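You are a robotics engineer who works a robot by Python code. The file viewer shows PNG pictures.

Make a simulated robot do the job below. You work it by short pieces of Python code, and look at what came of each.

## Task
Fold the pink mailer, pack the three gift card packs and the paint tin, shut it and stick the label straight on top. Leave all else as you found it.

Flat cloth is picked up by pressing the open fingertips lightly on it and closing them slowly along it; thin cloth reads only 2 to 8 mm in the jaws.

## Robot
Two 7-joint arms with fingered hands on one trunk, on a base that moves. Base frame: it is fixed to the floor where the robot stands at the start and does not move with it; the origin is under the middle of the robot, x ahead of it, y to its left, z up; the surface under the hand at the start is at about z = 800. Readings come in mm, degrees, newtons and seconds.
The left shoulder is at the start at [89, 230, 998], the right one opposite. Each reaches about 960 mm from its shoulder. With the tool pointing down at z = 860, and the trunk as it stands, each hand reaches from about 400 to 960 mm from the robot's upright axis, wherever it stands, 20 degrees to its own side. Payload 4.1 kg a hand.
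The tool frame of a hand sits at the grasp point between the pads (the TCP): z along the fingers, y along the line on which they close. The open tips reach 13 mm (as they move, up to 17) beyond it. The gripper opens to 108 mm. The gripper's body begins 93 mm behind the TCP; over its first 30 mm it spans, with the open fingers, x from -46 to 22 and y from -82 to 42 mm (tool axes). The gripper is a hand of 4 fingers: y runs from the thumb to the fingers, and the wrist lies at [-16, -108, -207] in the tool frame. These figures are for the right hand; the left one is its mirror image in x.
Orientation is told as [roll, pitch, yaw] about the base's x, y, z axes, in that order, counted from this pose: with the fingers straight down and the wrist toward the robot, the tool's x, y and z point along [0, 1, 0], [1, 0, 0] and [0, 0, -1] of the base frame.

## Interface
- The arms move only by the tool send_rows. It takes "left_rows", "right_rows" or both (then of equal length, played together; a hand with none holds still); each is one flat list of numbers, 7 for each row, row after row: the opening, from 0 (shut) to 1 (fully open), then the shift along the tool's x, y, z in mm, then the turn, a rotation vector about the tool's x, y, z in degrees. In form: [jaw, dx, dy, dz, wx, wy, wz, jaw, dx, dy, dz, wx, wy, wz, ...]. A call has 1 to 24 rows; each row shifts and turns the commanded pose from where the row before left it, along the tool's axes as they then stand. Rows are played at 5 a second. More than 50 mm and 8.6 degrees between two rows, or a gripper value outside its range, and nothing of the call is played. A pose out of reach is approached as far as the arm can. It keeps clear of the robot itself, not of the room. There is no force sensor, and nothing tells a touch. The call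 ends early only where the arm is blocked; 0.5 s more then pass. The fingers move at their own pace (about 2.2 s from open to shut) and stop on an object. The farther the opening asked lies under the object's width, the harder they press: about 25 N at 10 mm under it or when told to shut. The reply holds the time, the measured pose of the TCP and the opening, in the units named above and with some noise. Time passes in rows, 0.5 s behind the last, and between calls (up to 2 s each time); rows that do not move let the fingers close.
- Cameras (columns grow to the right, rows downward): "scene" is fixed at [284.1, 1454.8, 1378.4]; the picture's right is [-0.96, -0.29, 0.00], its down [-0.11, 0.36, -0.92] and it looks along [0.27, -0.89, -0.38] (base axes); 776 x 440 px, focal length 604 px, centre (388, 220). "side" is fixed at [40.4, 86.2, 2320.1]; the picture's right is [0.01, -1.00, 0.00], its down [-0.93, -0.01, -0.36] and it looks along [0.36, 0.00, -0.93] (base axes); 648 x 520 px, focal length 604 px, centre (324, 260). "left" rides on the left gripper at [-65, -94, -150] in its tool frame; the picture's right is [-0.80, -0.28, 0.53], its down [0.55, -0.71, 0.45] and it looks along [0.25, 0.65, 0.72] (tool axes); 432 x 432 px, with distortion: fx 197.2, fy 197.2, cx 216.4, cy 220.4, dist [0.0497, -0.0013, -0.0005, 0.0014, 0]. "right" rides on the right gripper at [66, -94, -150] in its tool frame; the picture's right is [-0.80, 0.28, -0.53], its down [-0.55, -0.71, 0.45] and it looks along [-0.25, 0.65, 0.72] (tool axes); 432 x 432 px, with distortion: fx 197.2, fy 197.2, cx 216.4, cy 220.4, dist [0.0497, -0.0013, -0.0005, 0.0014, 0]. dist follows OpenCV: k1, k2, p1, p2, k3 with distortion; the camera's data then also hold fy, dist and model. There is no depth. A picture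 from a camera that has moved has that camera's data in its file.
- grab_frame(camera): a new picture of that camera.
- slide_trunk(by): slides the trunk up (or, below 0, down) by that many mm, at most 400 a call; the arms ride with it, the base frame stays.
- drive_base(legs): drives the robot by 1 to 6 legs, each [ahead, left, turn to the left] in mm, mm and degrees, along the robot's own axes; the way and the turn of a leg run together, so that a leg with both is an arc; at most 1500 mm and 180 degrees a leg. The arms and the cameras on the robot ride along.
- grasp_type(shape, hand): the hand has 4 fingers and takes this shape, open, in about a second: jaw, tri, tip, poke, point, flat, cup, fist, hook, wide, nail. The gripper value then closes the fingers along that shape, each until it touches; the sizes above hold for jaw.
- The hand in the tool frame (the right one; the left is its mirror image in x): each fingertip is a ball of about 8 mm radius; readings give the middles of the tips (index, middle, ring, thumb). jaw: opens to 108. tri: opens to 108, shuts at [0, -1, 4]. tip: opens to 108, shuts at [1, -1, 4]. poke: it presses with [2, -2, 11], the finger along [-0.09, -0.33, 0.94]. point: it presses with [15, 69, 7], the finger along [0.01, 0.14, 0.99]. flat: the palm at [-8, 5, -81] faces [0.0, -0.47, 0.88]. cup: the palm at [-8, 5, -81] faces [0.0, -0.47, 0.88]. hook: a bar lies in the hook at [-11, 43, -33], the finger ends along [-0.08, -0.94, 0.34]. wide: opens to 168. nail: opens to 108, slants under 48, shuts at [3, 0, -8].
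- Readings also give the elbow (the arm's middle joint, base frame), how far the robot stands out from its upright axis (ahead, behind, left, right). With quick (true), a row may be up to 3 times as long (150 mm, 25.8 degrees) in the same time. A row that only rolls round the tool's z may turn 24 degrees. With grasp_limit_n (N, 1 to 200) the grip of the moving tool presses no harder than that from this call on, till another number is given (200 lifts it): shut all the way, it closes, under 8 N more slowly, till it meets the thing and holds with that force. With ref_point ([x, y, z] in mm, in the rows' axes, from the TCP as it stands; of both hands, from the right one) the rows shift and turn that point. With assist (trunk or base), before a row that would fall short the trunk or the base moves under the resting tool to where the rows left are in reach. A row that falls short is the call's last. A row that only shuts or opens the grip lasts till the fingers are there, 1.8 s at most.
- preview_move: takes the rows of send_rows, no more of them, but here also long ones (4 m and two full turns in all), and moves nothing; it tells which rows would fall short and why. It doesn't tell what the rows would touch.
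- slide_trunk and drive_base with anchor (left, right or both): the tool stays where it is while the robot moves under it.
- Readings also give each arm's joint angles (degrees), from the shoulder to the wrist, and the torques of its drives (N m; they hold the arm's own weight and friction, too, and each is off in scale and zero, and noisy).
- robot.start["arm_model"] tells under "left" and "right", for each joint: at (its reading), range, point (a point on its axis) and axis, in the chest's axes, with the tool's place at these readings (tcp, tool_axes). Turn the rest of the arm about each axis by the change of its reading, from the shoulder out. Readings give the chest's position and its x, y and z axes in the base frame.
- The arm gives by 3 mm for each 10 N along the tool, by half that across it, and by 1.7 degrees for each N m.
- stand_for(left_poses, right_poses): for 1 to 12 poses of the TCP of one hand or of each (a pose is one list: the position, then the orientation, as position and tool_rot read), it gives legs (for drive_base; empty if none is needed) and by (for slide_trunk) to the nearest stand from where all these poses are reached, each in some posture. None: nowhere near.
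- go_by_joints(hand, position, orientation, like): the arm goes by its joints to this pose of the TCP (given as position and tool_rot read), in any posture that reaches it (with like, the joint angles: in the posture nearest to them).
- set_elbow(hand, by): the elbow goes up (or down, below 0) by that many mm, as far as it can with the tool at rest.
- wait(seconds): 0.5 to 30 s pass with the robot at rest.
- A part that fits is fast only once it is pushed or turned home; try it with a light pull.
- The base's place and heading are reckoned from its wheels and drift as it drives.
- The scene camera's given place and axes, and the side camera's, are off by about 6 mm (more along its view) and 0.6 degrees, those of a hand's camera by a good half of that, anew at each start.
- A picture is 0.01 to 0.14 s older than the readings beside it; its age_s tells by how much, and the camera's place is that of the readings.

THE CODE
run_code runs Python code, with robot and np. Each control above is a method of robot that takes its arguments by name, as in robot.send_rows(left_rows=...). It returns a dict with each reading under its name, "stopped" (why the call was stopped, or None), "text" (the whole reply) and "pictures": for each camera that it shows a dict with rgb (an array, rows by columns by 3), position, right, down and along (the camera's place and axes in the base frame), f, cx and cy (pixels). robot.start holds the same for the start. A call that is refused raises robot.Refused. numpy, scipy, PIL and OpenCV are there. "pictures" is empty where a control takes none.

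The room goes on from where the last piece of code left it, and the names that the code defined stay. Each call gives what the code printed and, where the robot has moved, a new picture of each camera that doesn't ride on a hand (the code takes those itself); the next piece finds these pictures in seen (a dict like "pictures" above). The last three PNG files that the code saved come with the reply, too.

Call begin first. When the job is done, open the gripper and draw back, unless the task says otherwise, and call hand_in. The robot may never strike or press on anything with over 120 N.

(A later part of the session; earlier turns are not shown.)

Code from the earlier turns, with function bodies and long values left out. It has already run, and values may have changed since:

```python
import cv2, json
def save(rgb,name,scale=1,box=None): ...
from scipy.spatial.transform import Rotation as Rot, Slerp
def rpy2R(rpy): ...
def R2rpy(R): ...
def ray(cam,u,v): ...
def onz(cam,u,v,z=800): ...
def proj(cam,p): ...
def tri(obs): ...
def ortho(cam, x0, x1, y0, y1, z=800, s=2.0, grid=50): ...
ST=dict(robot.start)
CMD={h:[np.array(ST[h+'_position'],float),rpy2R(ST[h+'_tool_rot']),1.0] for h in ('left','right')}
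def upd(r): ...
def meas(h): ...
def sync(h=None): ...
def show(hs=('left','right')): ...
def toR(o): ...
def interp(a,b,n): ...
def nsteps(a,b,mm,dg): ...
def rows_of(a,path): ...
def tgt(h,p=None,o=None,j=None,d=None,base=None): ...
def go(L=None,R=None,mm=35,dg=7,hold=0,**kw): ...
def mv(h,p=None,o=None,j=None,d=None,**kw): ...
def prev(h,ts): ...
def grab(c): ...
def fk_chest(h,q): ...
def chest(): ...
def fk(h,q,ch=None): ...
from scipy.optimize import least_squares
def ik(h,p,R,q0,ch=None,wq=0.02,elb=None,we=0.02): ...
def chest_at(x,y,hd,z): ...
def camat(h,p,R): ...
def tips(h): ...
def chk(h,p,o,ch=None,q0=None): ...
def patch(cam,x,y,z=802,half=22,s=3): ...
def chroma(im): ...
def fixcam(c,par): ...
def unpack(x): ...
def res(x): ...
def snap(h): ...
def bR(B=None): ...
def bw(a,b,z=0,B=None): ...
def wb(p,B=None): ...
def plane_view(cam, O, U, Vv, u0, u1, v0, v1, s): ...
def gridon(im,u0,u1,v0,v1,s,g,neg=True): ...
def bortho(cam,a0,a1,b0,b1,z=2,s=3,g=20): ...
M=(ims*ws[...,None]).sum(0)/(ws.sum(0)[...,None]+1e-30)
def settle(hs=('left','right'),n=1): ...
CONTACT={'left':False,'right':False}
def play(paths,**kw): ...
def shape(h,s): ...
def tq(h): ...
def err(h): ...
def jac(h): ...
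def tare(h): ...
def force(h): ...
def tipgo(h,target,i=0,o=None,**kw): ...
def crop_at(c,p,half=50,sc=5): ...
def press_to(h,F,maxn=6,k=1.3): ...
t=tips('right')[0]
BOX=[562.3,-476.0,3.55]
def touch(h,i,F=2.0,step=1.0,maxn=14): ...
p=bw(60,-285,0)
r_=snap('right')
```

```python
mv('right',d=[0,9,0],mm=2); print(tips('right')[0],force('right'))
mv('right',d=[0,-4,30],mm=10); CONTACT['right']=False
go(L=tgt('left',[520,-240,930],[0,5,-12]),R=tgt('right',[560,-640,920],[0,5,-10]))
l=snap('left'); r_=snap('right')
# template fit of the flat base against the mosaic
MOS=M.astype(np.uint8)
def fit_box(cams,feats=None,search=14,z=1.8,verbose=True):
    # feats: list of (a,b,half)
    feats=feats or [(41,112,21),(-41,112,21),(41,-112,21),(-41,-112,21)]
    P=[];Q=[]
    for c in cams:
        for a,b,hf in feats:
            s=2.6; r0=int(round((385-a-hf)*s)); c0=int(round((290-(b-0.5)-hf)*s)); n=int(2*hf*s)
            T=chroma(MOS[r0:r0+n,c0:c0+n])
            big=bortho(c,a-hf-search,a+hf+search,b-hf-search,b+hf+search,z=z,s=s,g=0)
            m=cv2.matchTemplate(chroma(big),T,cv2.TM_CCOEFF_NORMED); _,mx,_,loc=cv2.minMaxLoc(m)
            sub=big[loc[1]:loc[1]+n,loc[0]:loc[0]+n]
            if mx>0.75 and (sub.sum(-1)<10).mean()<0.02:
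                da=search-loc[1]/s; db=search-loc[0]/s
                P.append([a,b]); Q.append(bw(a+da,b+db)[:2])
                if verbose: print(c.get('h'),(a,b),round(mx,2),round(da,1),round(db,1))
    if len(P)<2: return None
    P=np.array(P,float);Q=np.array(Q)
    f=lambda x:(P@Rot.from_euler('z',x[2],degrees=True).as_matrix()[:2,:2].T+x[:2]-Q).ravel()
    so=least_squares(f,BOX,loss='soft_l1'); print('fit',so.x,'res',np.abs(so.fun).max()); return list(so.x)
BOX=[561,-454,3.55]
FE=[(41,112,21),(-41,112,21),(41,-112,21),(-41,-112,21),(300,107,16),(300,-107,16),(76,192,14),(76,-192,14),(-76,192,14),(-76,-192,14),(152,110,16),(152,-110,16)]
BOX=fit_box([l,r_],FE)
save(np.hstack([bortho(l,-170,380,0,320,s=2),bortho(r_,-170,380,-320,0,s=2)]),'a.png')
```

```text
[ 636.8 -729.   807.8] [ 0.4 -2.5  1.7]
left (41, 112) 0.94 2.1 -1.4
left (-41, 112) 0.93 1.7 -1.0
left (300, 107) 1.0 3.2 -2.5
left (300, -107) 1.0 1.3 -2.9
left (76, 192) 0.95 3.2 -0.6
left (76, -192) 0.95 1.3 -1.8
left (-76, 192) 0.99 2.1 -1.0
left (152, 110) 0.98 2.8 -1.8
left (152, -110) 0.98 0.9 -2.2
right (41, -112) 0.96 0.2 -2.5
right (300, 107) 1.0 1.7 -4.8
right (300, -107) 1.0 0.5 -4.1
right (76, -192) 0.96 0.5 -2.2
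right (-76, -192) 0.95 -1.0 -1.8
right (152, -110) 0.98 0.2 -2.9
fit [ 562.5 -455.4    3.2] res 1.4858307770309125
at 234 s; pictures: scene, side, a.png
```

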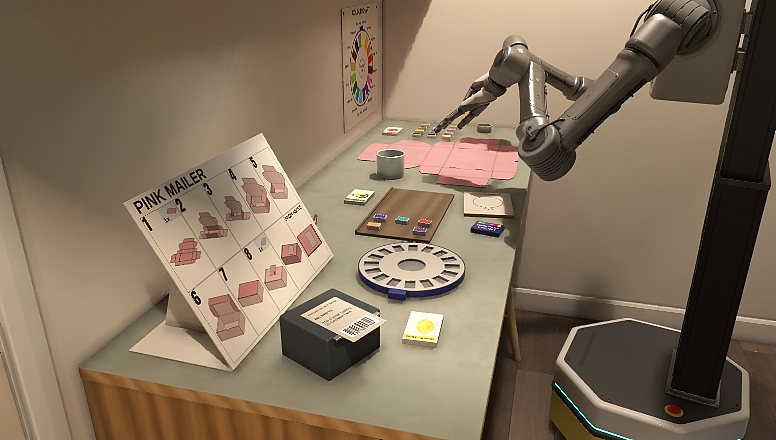

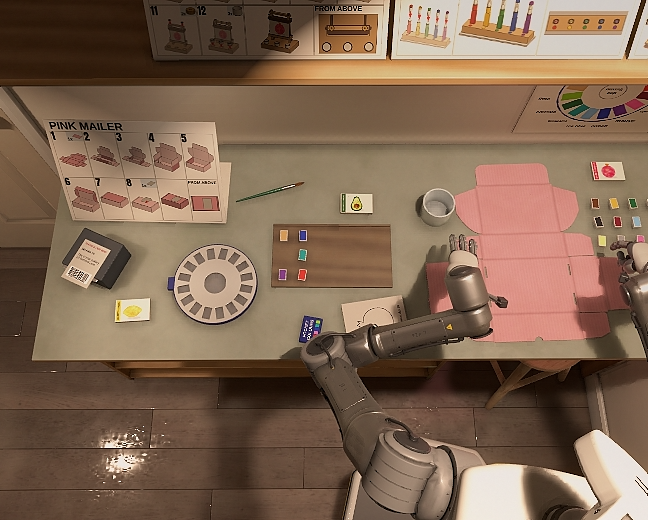

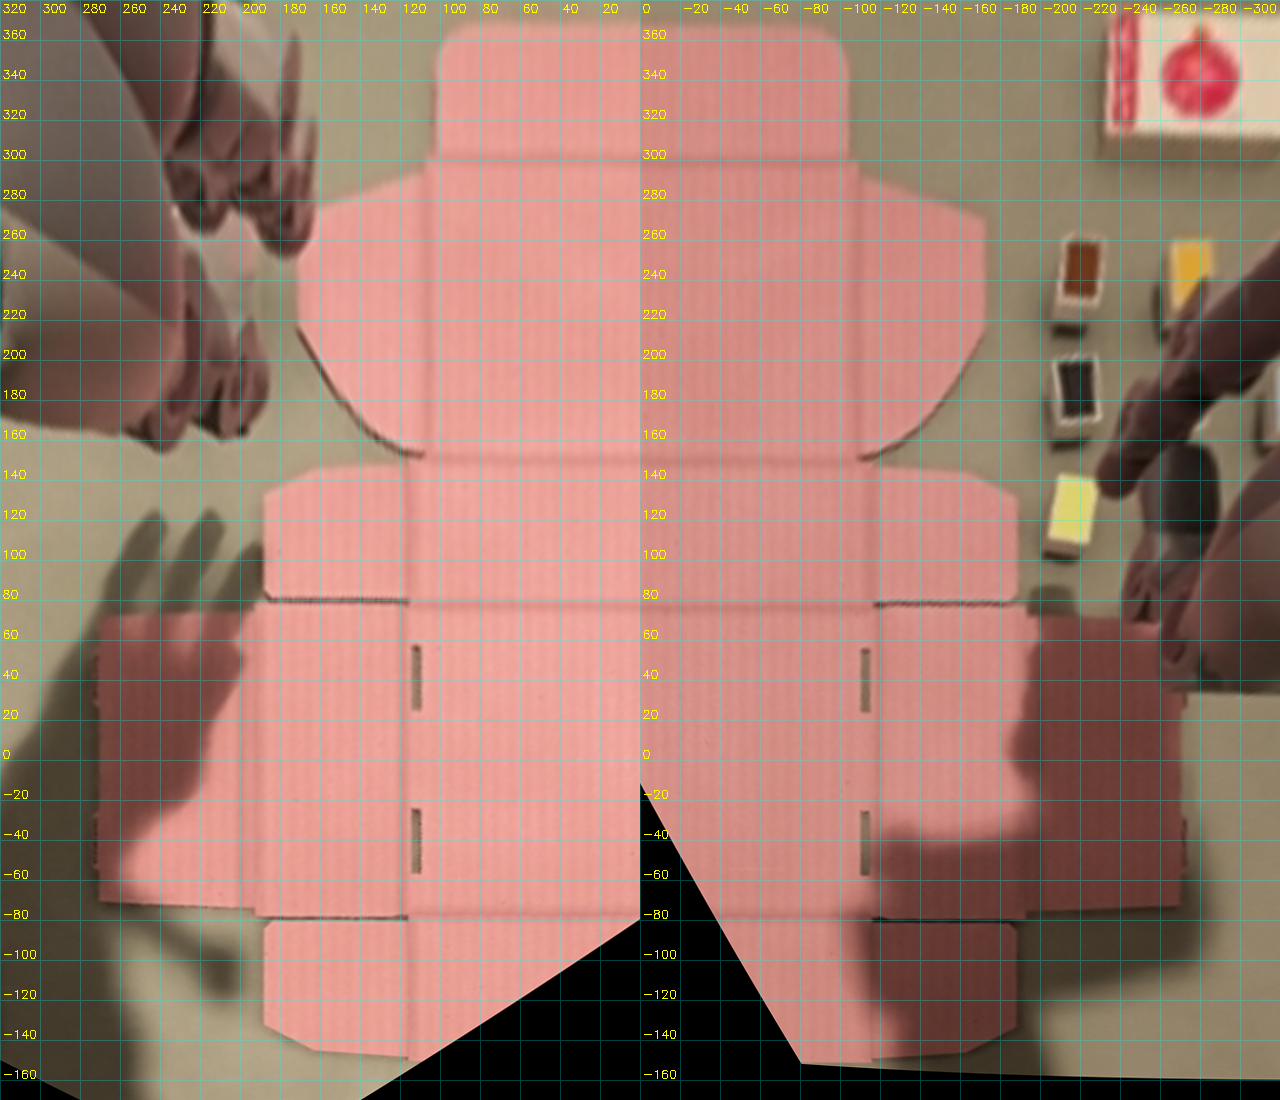

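```python
def bo(roll,pitch,yaw): return [roll,pitch,yaw+BOX[2]]
shape('left','poke'); shape('right','nail'); mv('right',j=0.42,hold=1)
print(ST['left_fingertips'],ST['right_fingertips'])
pl=bw(-15,60,60); print(chk('left',pl,bo(0,-10,-65)))
tipgo('left',pl,o=bo(0,-10,-65)); tipgo('left',bw(-15,60,16),mm=12); touch('left',0,F=9,step=1.5)
pr=bw(-168,-60,50); R=rpy2R(bo(0,-15,0)); print(chk('right',pr-R@ST['right_fingertips'][3],R))
tipgo('right',pr,i=3,o=R); tipgo('right',bw(-168,-60,15),i=3,mm=10); tipgo('right',bw(-168,-60,14),i=3)
touch('right',3,F=2.5); show()
l=snap('left'); r_=snap('right'); save(np.hstack([l['rgb'],r_['rgb']]),'a.png',2)
```

```text
[[-2.9, -1.4, 3.3], [9.9, -4.2, -49.2], [27.0, -8.1, -59.1], [-6.6, -2.7, -44.1]] [[0.2, 40.9, 3.8], [-9.6, -4.4, -50.8], [-27.6, -8.2, -60.3], [-2.6, -39.0, -1.8]]
(array([ 35.,  27., -53., 103.,  32., -54.,  18.]), np.float64(0.0), array([332.,  35., 999.]))
touch left [ 544.3 -396.8  810.2] [-4.5  7.4 15.1]
(array([  1.,  23., -33., 123.,  -2., -64.,  28.]), np.float64(0.0), array([ -31., -641.,  910.]))
touch right [ 397.3 -523.7  808.1] [-0.9  0.2  3.2]
left [545.8, -396.6, 814.1] [0.0, -10.7, -62.2] w 0.0 err [-1.4 -1.   3.6] elb [322.7, 37.5, 994.4] q [34.2, 27.2, -56.4, 97.9, 30.0, -46.0, 17.8]
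right [429.2, -521.2, 807.1] [-0.1, -15.2, 3.1] w 46.0 err [-1.5  0.2  0.5] elb [-46.4, -629.3, 907.2] q [-1.1, 21.6, -33.5, 117.3, -5.6, -56.2, 29.0]
t 254.0 stopped None base [-57.9, -255.4, -12.2] chest [-55.4, -259.3, 1269.9] out [671.0, 289.0, 444.0, 441.0]
at 254 s; pictures: scene, side, a.png
```

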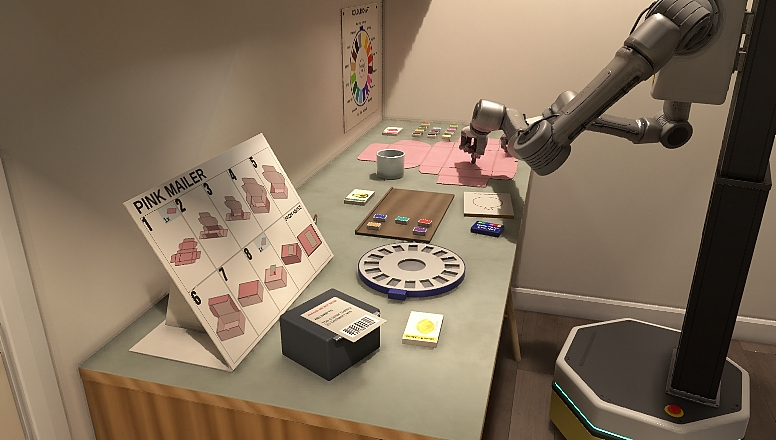

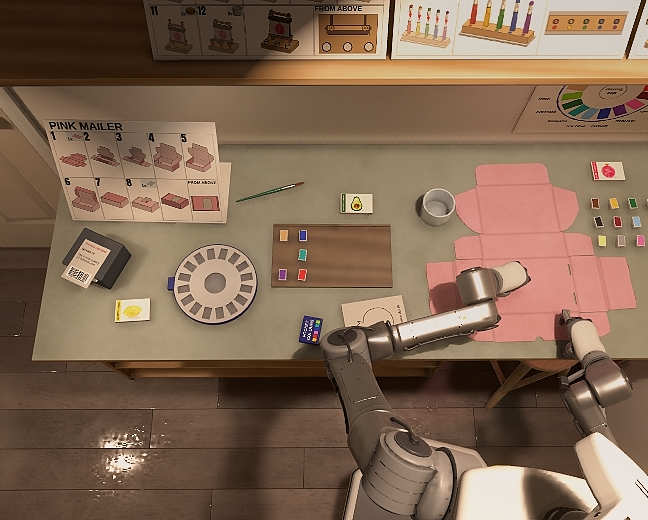

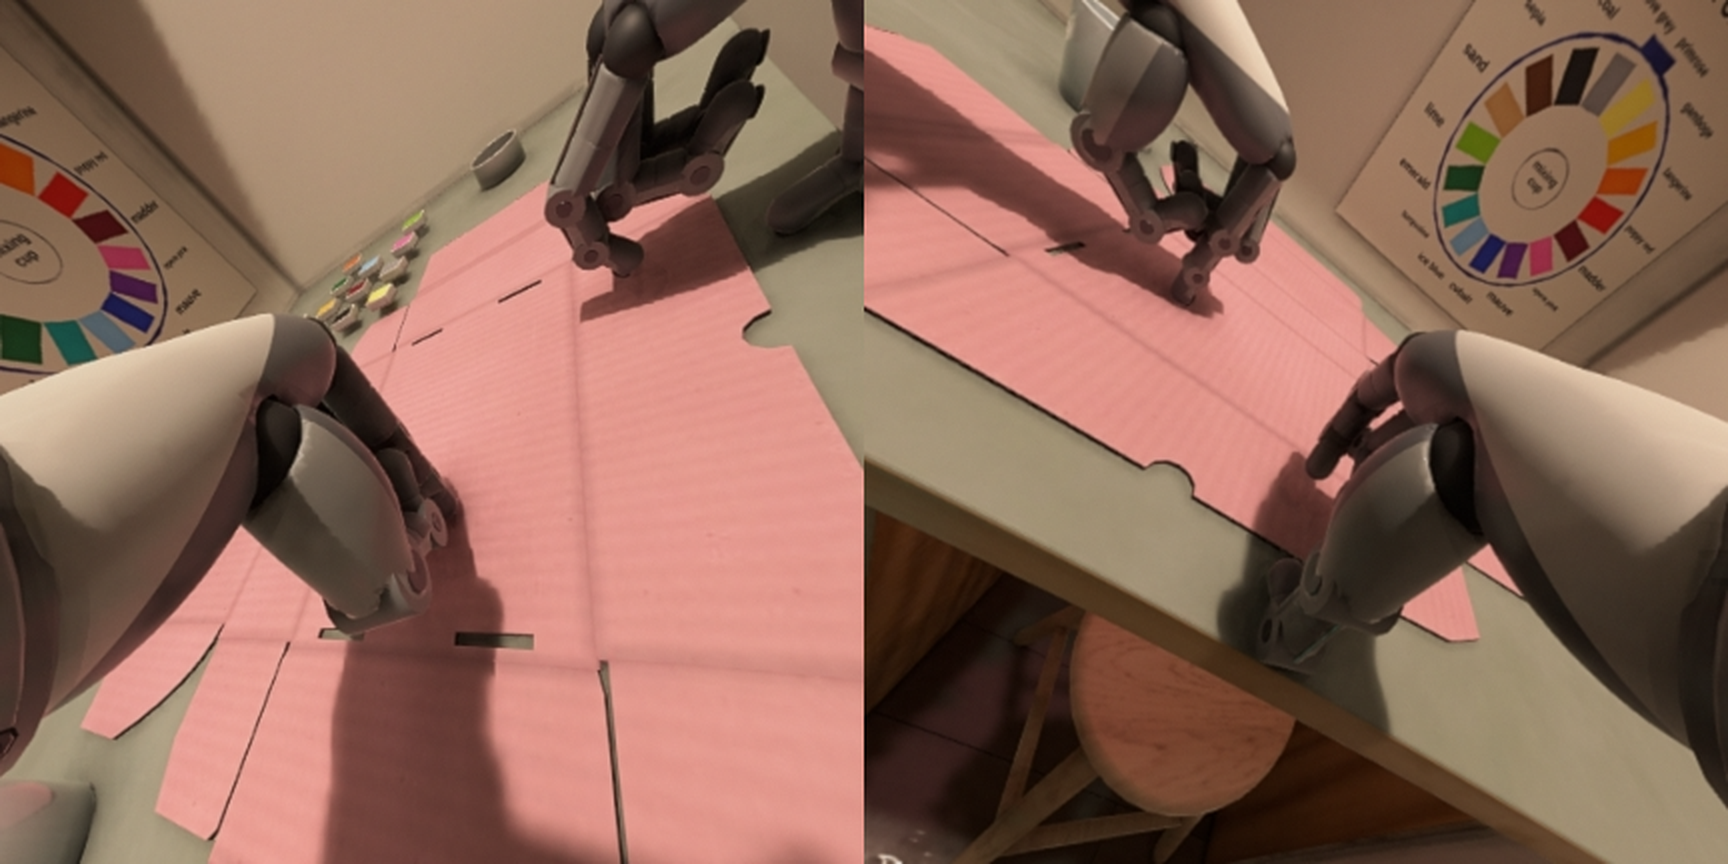

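```python
def bd(a,b,z): return bR()@np.array([a,b,z],float)
def bright(im,g=0.65): return (255*(np.asarray(im)/255.)**g).astype(np.uint8)
ims=[]
for k,st in enumerate((10,3,3,3,3,3)):
    mv('right',d=bd(st,0,0),mm=2); print(wb(tips('right')[3]),force('right'),ST['right_fingertips'][3])
    ims.append(bright(crop_at(snap('left'),bw(-150,-60,5),40,6)))
    if force('right')[0]<-9: break
while len(ims)<6: ims.append(ims[-1]*0)
save(np.vstack([np.hstack(ims[:3]),np.hstack(ims[3:])]),'a.png')
save(snap('right')['rgb'],'b.png',2)
```

```text
[-160.7  -60.4    9. ] [-3.  -0.6  4.4] [-2.3, -31.3, -9.0]
[-156.9  -61.5    8.6] [-1.8 -0.6  2.1] [-2.1, -30.5, -9.2]
[-156.7  -59.9    8.3] [-6.7  0.6  5.1] [-1.3, -32.9, -8.7]
[-153.8  -61.9    8.6] [-9.  -0.2  6.9] [-1.3, -32.9, -8.7]
at 258 s; pictures: scene, side, a.png, b.png
```

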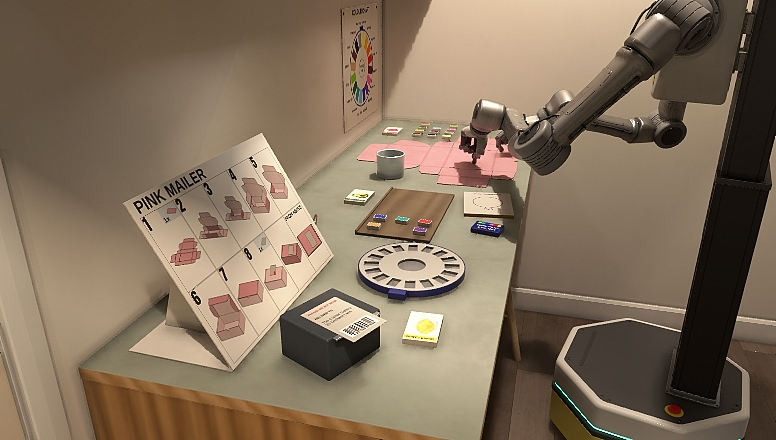

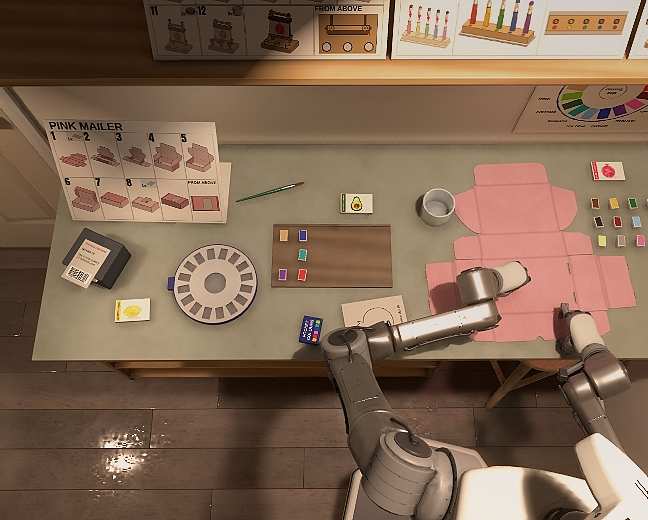

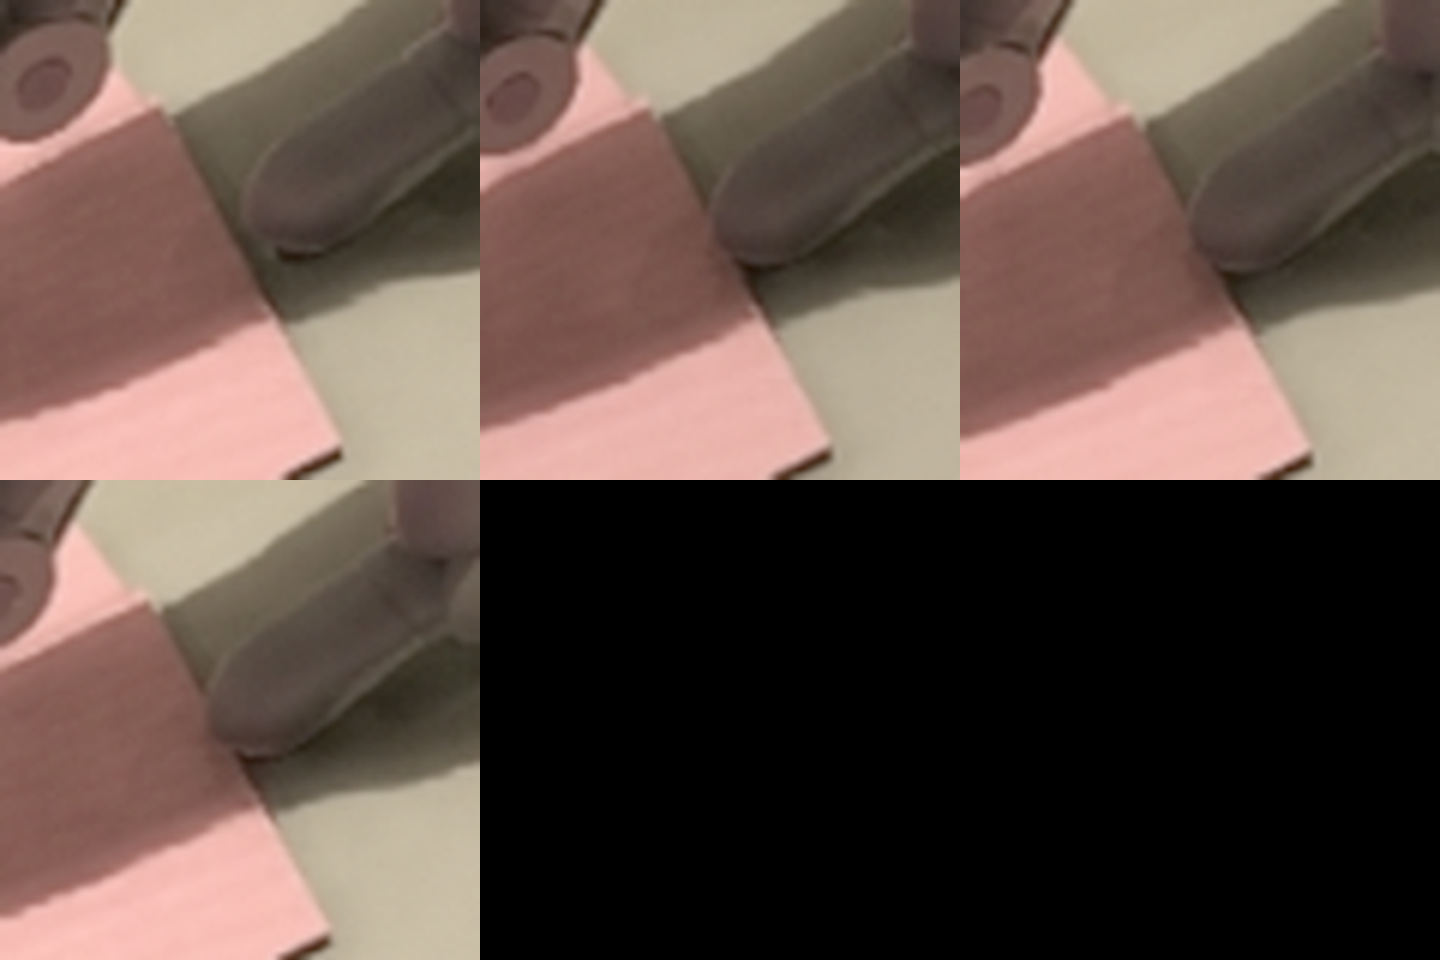

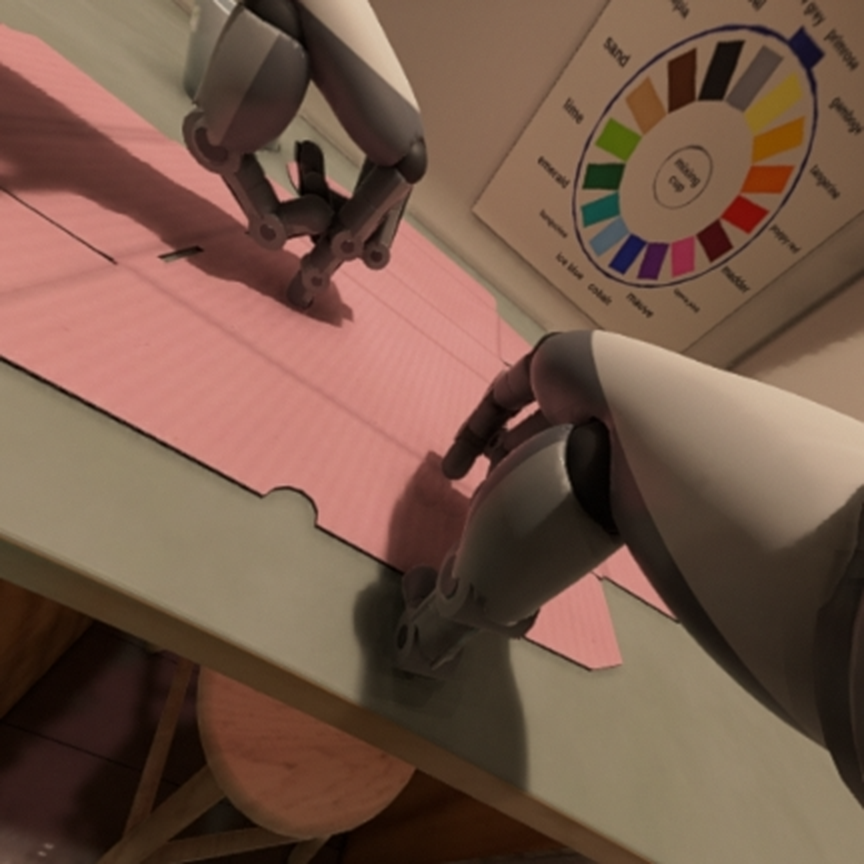

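```python
ims=[]
for k,(da,dz) in enumerate(((0,3),(0,3),(0.5,4))):
    mv('right',d=bd(da,0,dz),mm=1.5); print(wb(tips('right')[3]),force('right'),ST['right_fingertips'][3])
    ims.append(bright(crop_at(snap('left'),bw(-150,-60,5),40,6)))
save(np.hstack(ims),'a.png')
save(snap('right')['rgb'],'b.png',2)
```

```text
[-152.   -61.4    9. ] [-4.8 -0.8  0.6] [-2.4, -31.6, -8.2]
[-149.7  -60.5   13.3] [-5.5 -2.2 -0.4] [-1.1, -29.6, -9.3]
[-148.1  -59.2   16.5] [-0.7  0.  -0.6] [-1.1, -30.5, -8.9]
at 261 s; pictures: scene, side, a.png, b.png
```

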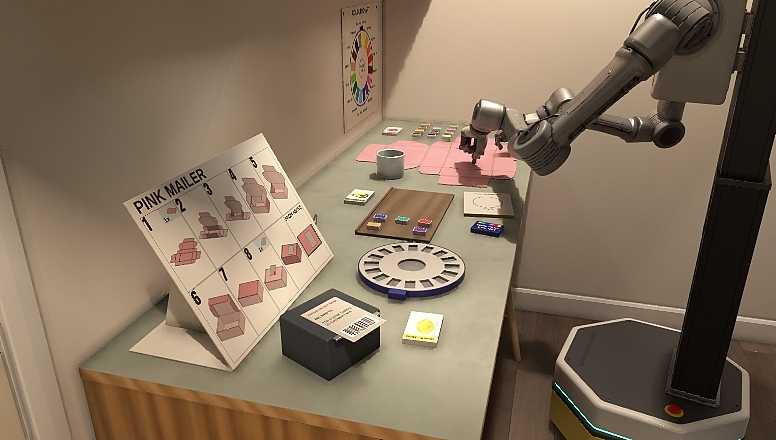

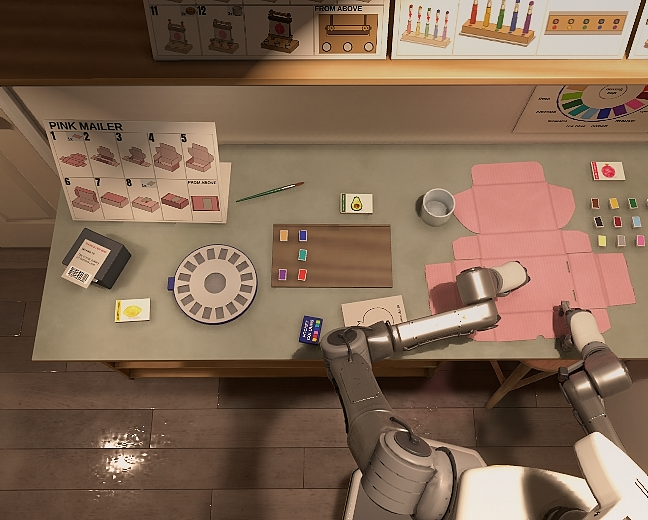

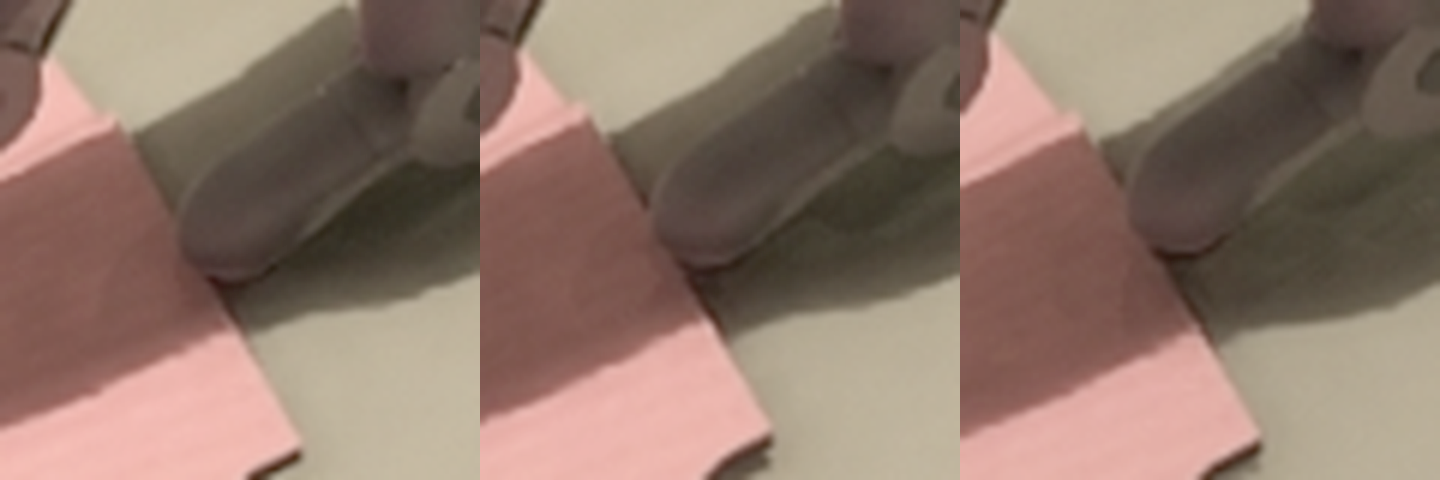

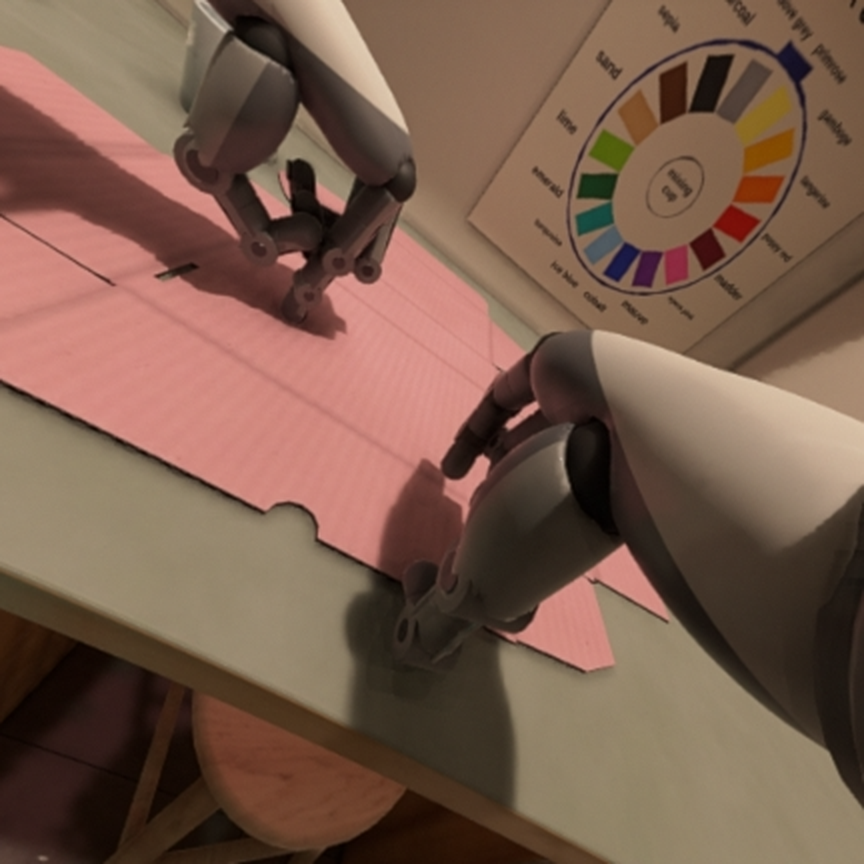

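```python
mv('right',d=bd(-10,0,50),mm=15); mv('left',d=[0,0,50],mm=15); CONTACT.update(left=False,right=False)
go(L=tgt('left',[560,-200,960],[0,0,-12]),R=tgt('right',[560,-640,920],[0,5,-10]))
l=snap('left'); r_=snap('right')
BOX=[563,-453,5.5]; BOX=fit_box([l,r_],FE,verbose=False)
save(ortho(l,650,900,-350,-120,z=801,s=4,grid=20),'a.png')
s_=grab('side')
save(np.hstack([ortho(robot.start['pictures']['scene'],650,900,-350,-120,z=870,s=3,grid=20),ortho(seen['side'],650,900,-350,-120,z=870,s=3,grid=20),ortho(s_,650,900,-350,-120,z=870,s=3,grid=20)]),'b.png')
```

```text
fit [ 566.3 -455.4    4.9] res 1.3991407608679083
at 266 s; pictures: scene, side, a.png
```

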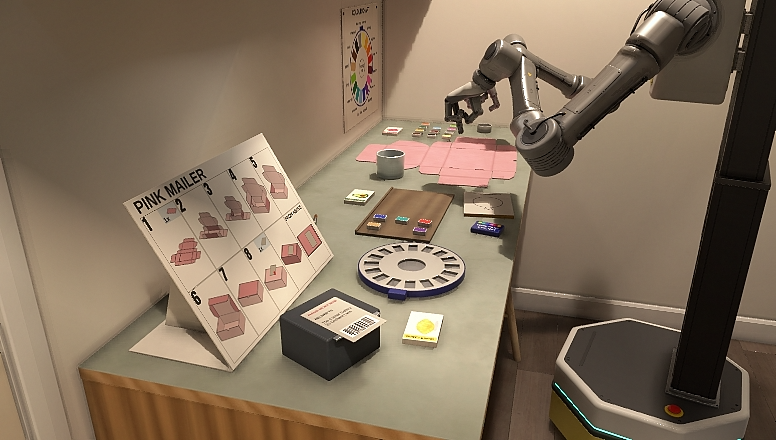

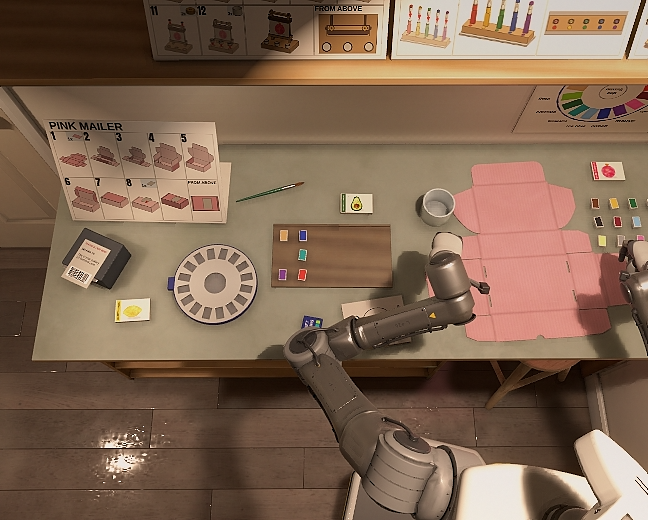

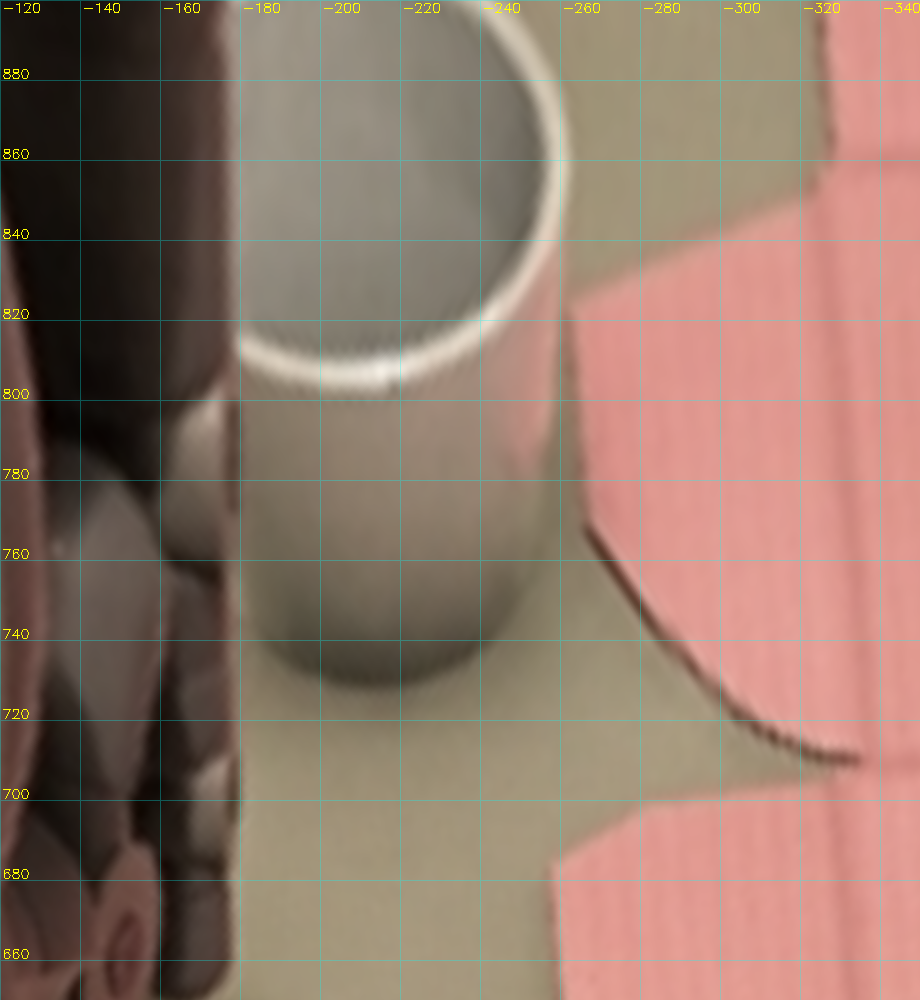

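```python
def pin(h,a,b,o,F=13,zs=50):
    CONTACT[h]=False
    tipgo(h,bw(a,b,zs),o=o); tipgo(h,bw(a,b,15),mm=12); tipgo(h,bw(a,b,13),mm=12); return touch(h,0,F=F,step=1.5)
def unpin(h,dz=50):
    mv(h,d=[0,0,8],mm=4); CONTACT[h]=False; mv(h,d=[0,0,dz],mm=20)
def bforce(h): return force(h)@bR()
mv('right',[420,-560,900],bo(0,-15,0))
print(chk('left',bw(15,25,60),bo(0,-10,-85)))
pin('left',15,25,bo(0,-10,-85))
R=rpy2R(bo(0,-15,0))
tipgo('right',bw(-168,25,50),i=3,o=R); tipgo('right',bw(-166,25,15),i=3,mm=10); tipgo('right',bw(-166,25,13),i=3)
touch('right',3,F=2.5); print(wb(tips('left')[0]))
mv('right',d=bd(7,0,0),mm=2)
for k in range(7):
    mv('right',d=bd(1.5,0,0),mm=2); f=bforce('right'); print(wb(tips('right')[3]),f)
    if f[0]<-6.5: break
C0=CMD['right'][0].copy()
def arcpath(h,C0,r,t0,t1,dirv,step=3,extra=(0,0,0)):
    n=max(1,int(np.ceil(abs(t1-t0)/step)))
    return [tgt(h,C0+np.array(extra)+r*((1-np.cos(t))*dirv+np.sin(t)*np.array([0,0,1.]))) for t in np.radians(np.linspace(t0,t1,n+1)[1:])]
ims=[]
for t0,t1 in ((0,12),(12,28),(28,45)):
    play({'right':arcpath('right',C0,68.7,t0,t1,bd(1,0,0),extra=(0,0,1))}); print(t1,wb(tips('right')[3]),bforce('right'))
    r_=snap('right'); ims.append(r_['rgb'])
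save(np.hstack(ims),'a.png',1.5); save(snap('left')['rgb'],'b.png',2)
```

```text
(array([ 41.,  20., -43.,  88.,  56., -57., -18.]), np.float64(0.0), array([ 354.,  -22., 1012.]))
touch left [ 579.6 -428.2  812.5] [-4.8  2.  13.6]
touch right [ 400.2 -445.4  809.4] [-2.2 -0.7  3.1]
[16.9 25.8  8.9]
[-155.6   28.1    8.9] [-2.7  0.3  3.1]
[-155.3   27.9    8.9] [-3.6  0.5  3.5]
[-156.    24.2    7.5] [-4.5  1.3  4. ]
[-156.    24.3    7.6] [-6.5  1.2  4.2]
12 [-148.    25.1   22. ] [-2.   0.1  0.4]
28 [-143.3   24.5   38.8] [-3.9 -0.1  0.6]
45 [-131.6   23.7   55.1] [-6.5 -0.1  1.5]
at 289 s; pictures: scene, side, a.png, b.png
```

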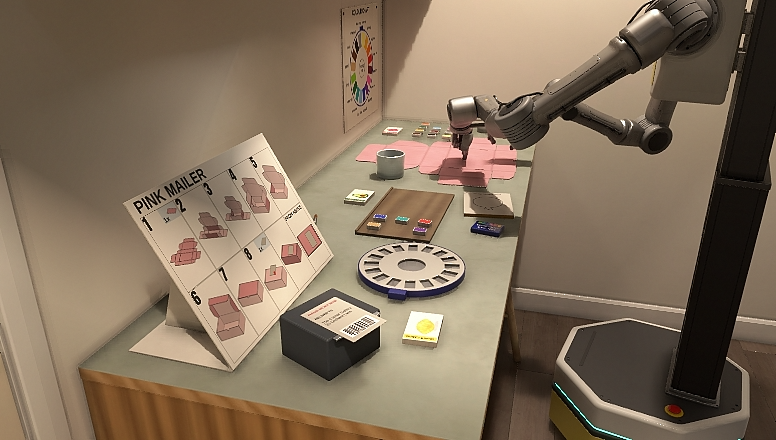

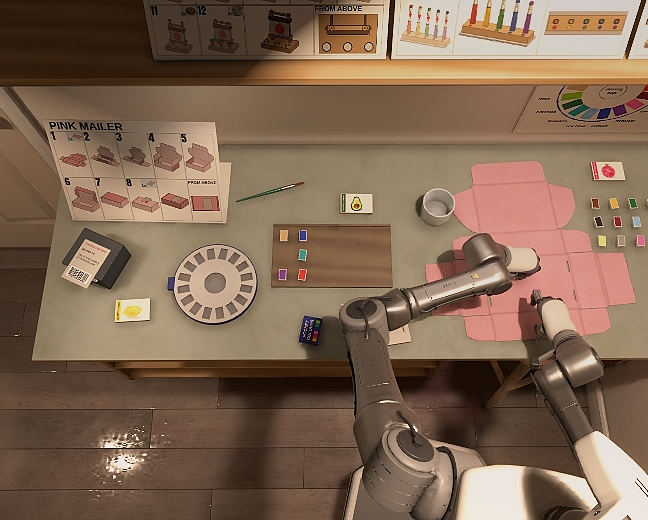

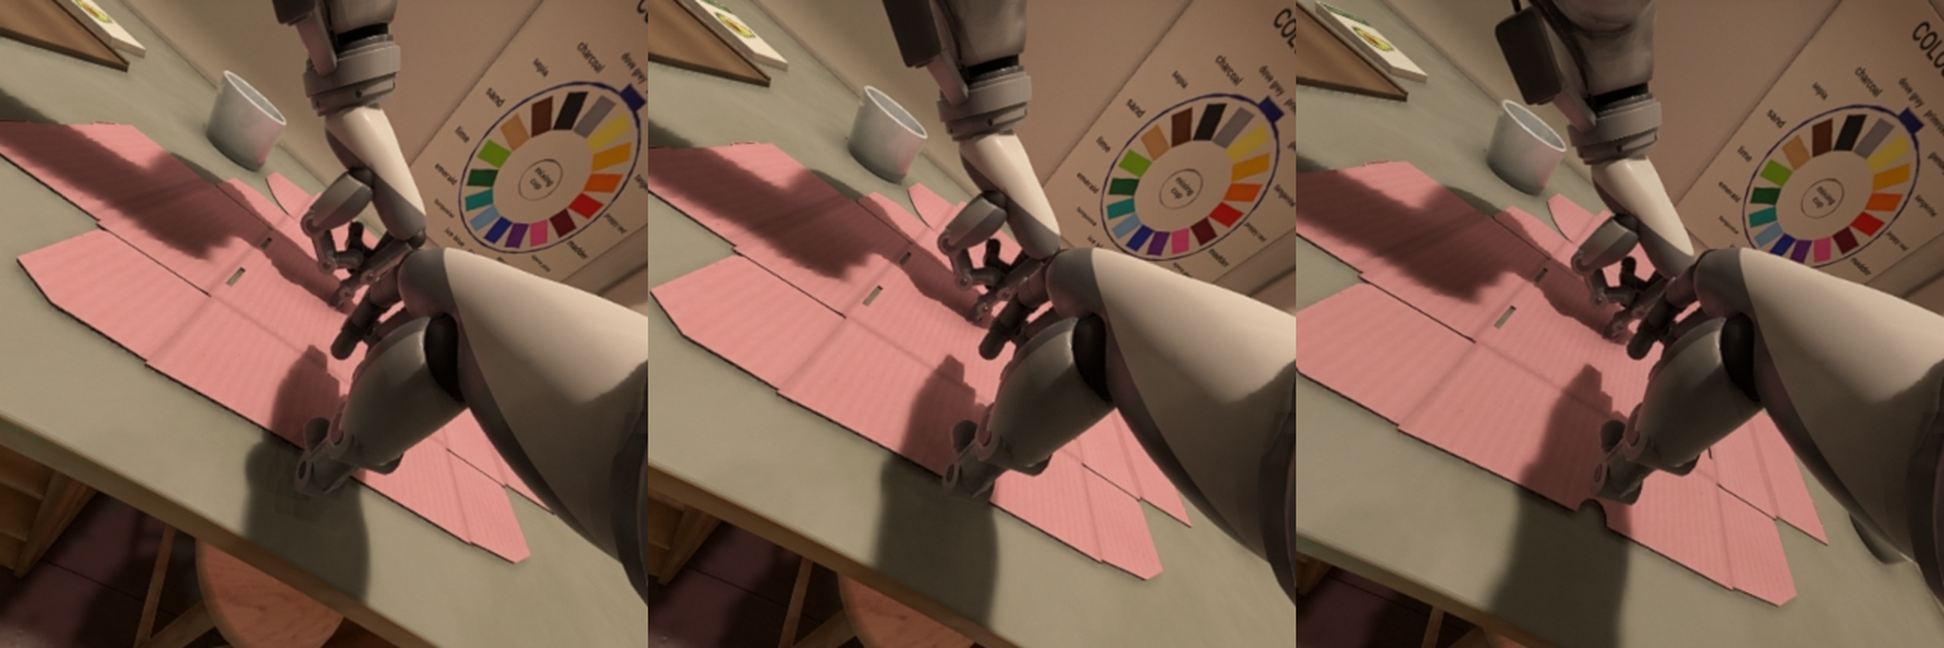

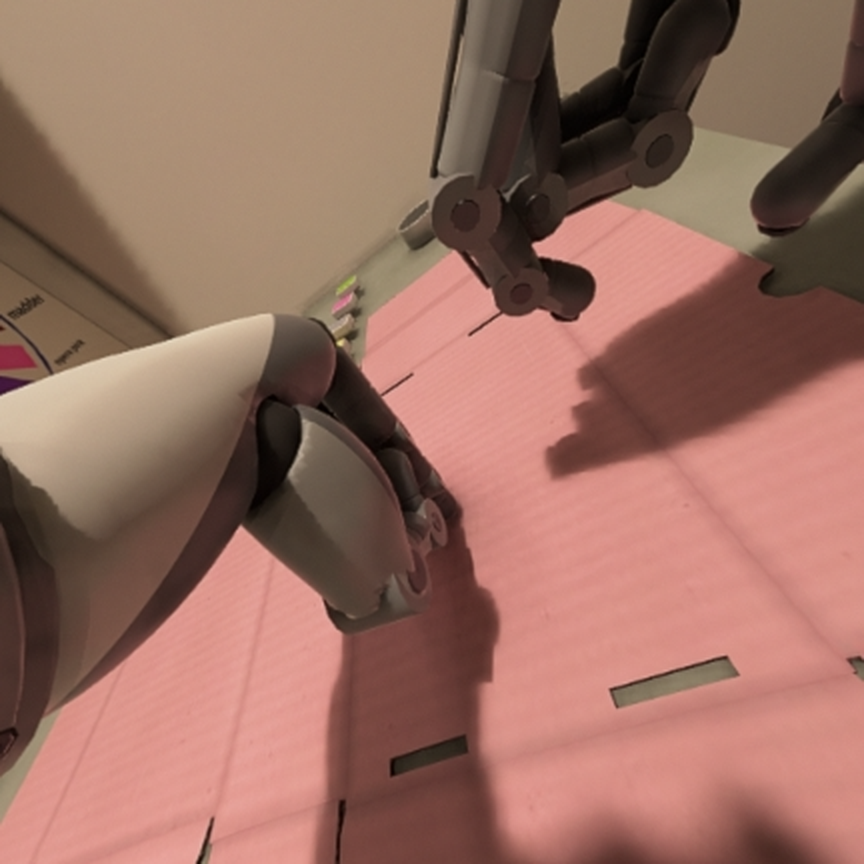

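```python
LOG=[]
def upd(r):
    for k,v in r.items():
        if k!='pictures': ST[k]=v
    if 'left_joint angles' in r:
        for h in ('left','right'): LOG.append((h,CONTACT[h],ST[h+'_joint angles'],ST[h+'_joint torques']))
    return r
CONTACT['right']=False; mv('right',d=bd(-20,-120,50)); unpin('left')
shape('left','point'); shape('right','point')
go(L=tgt('left',[540,-240,930],[0,5,-12]),R=tgt('right',[560,-640,920],[0,5,-10]))
l=snap('left'); r_=snap('right'); BOX=fit_box([l,r_],FE,verbose=False)
def tt(h,target,i=0,o=None,j=None):
    R=CMD[h][1] if o is None else toR(o)
    return tgt(h,np.array(target,float)-R@np.array(ST[h+'_fingertips'][i]),R,j)
go(L=tt('left',bw(161,150,60),o=[0,-8,-15]),R=tt('right',bw(161,-150,60),o=[0,-8,0]))
go(L=tt('left',bw(161,150,15)),R=tt('right',bw(161,-150,15)),mm=12)
go(L=tt('left',bw(161,150,13)),R=tt('right',bw(161,-150,13)),mm=12)
touch('left',0,F=2); touch('right',0,F=2); print(wb(tips('left')[0]),wb(tips('right')[0])); show()
l=snap('left'); r_=snap('right'); save(np.hstack([l['rgb'],r_['rgb']]),'a.png',2)
```

```text
fit [ 568.3 -455.2    5. ] res 1.4950879770617576
touch left [ 715.9 -290.5  810.2] [-3.5  2.5  2.3]
touch right [ 741.1 -589.6  806.3] [ 1.3 -0.6  2.4]
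[161.2 151.7  10.3] [ 160.4 -149.     6.3]
left [653.8, -257.7, 801.1] [-0.2, -8.0, -15.0] w 0.0 err [ 0.   1.7 -1.7] elb [306.0, 52.1, 983.2] q [30.3, 28.2, -48.8, 90.5, 4.4, -60.6, 57.9]
right [674.1, -604.4, 796.6] [-0.3, -8.2, 0.2] w 103.8 err [-1.3  1.2  1.8] elb [193.6, -631.7, 983.9] q [35.1, 17.1, -27.3, 68.6, 16.4, -49.1, 20.2]
t 307.1 stopped None base [-58.0, -255.3, -12.2] chest [-51.8, -259.4, 1269.1] out [862.0, 289.0, 463.0, 393.0]
at 307 s; pictures: scene, side, a.png
```

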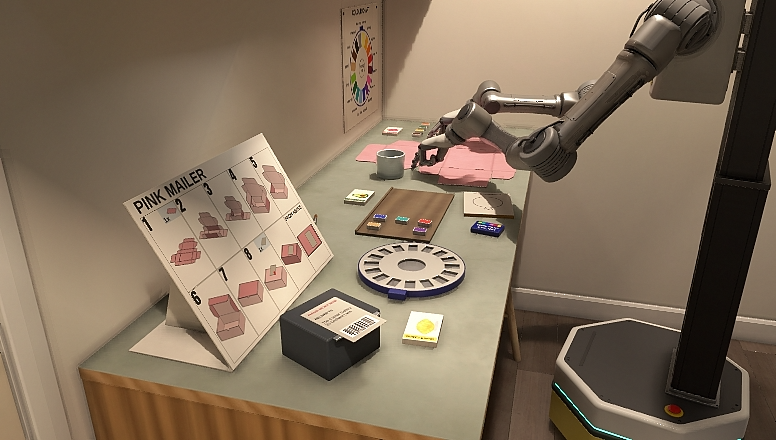

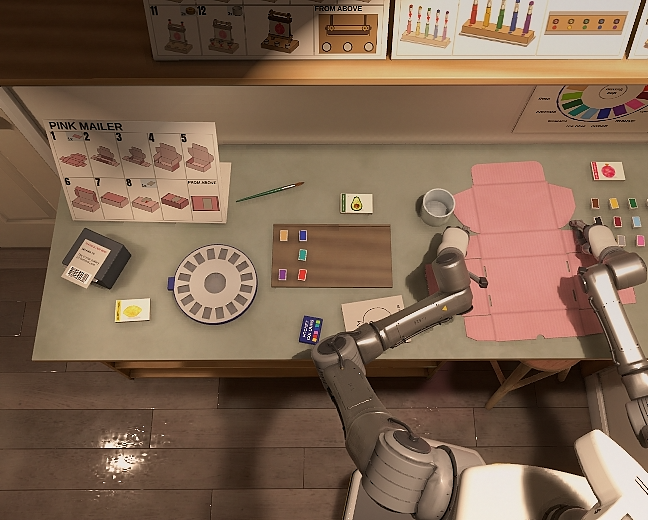

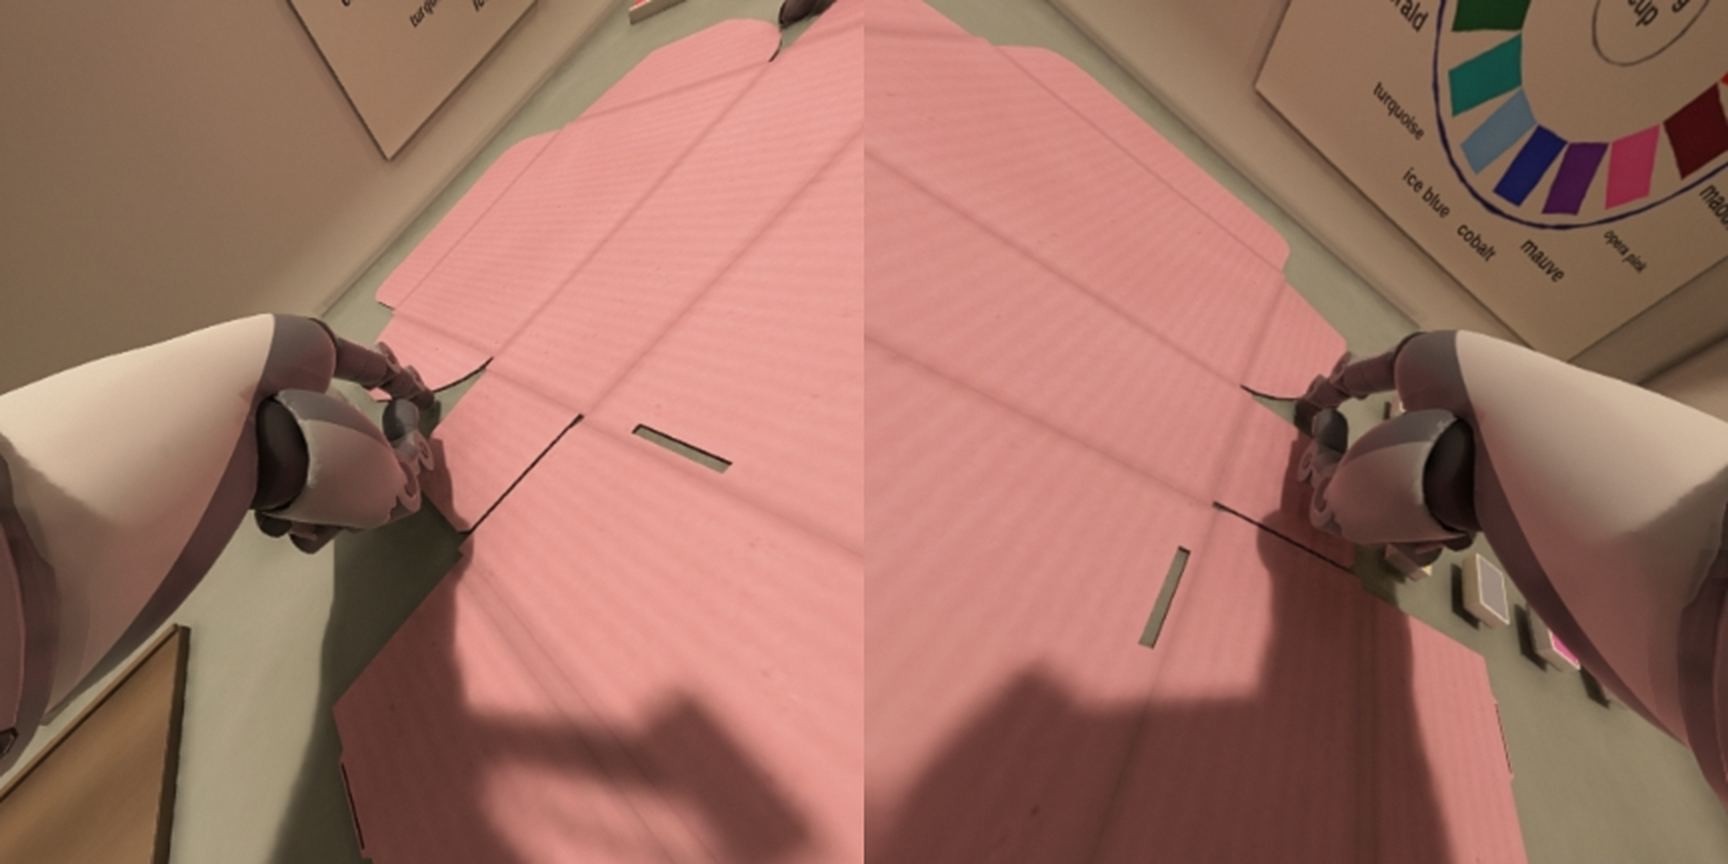

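```python
for k in range(3):
    mv('left',d=[0,0,-1.2]); f=force('left'); print(tips('left')[0],f)
    if f[2]>4: break
zl,zr=tips('left')[0][2],tips('right')[0][2]
def pull(dl,dr,dy=0):
    go(L=tgt('left',d=[dl,dy,float(np.clip(zl-tips('left')[0][2],-1.5,1.5))]),R=tgt('right',d=[dr,dy,float(np.clip(zr-tips('right')[0][2],-1.5,1.5))]),mm=4)
    print(tips('left')[0],tips('right')[0],err('left'),err('right'))
pull(-14,-14); pull(-20,-26)
BOX=[538,-455,4]; l=snap('left'); r_=snap('right'); B=fit_box([l,r_],FE,verbose=False,search=25)
save(np.hstack([l['rgb'],r_['rgb']]),'a.png',2)
```

```text
[ 716.1 -292.   810.8] [-1.4  0.4  0.6]
[ 716.4 -292.   810. ] [-2.2  2.   2. ]
[ 715.1 -291.3  808.5] [-0.1 -0.   0.1]
[ 703.1 -291.3  809.6] [ 728.9 -589.   805.3] [1.5 0.3 1.2] [0.3 1.3 1.1]
[ 681.4 -289.8  806.8] [ 699.4 -589.8  807.9] [-1.   1.4 -1. ] [-1.8 -0.   2.8]
fit [ 544.3 -452.4    3.2] res 4.207068651452346
at 312 s; pictures: scene, side, a.png
```

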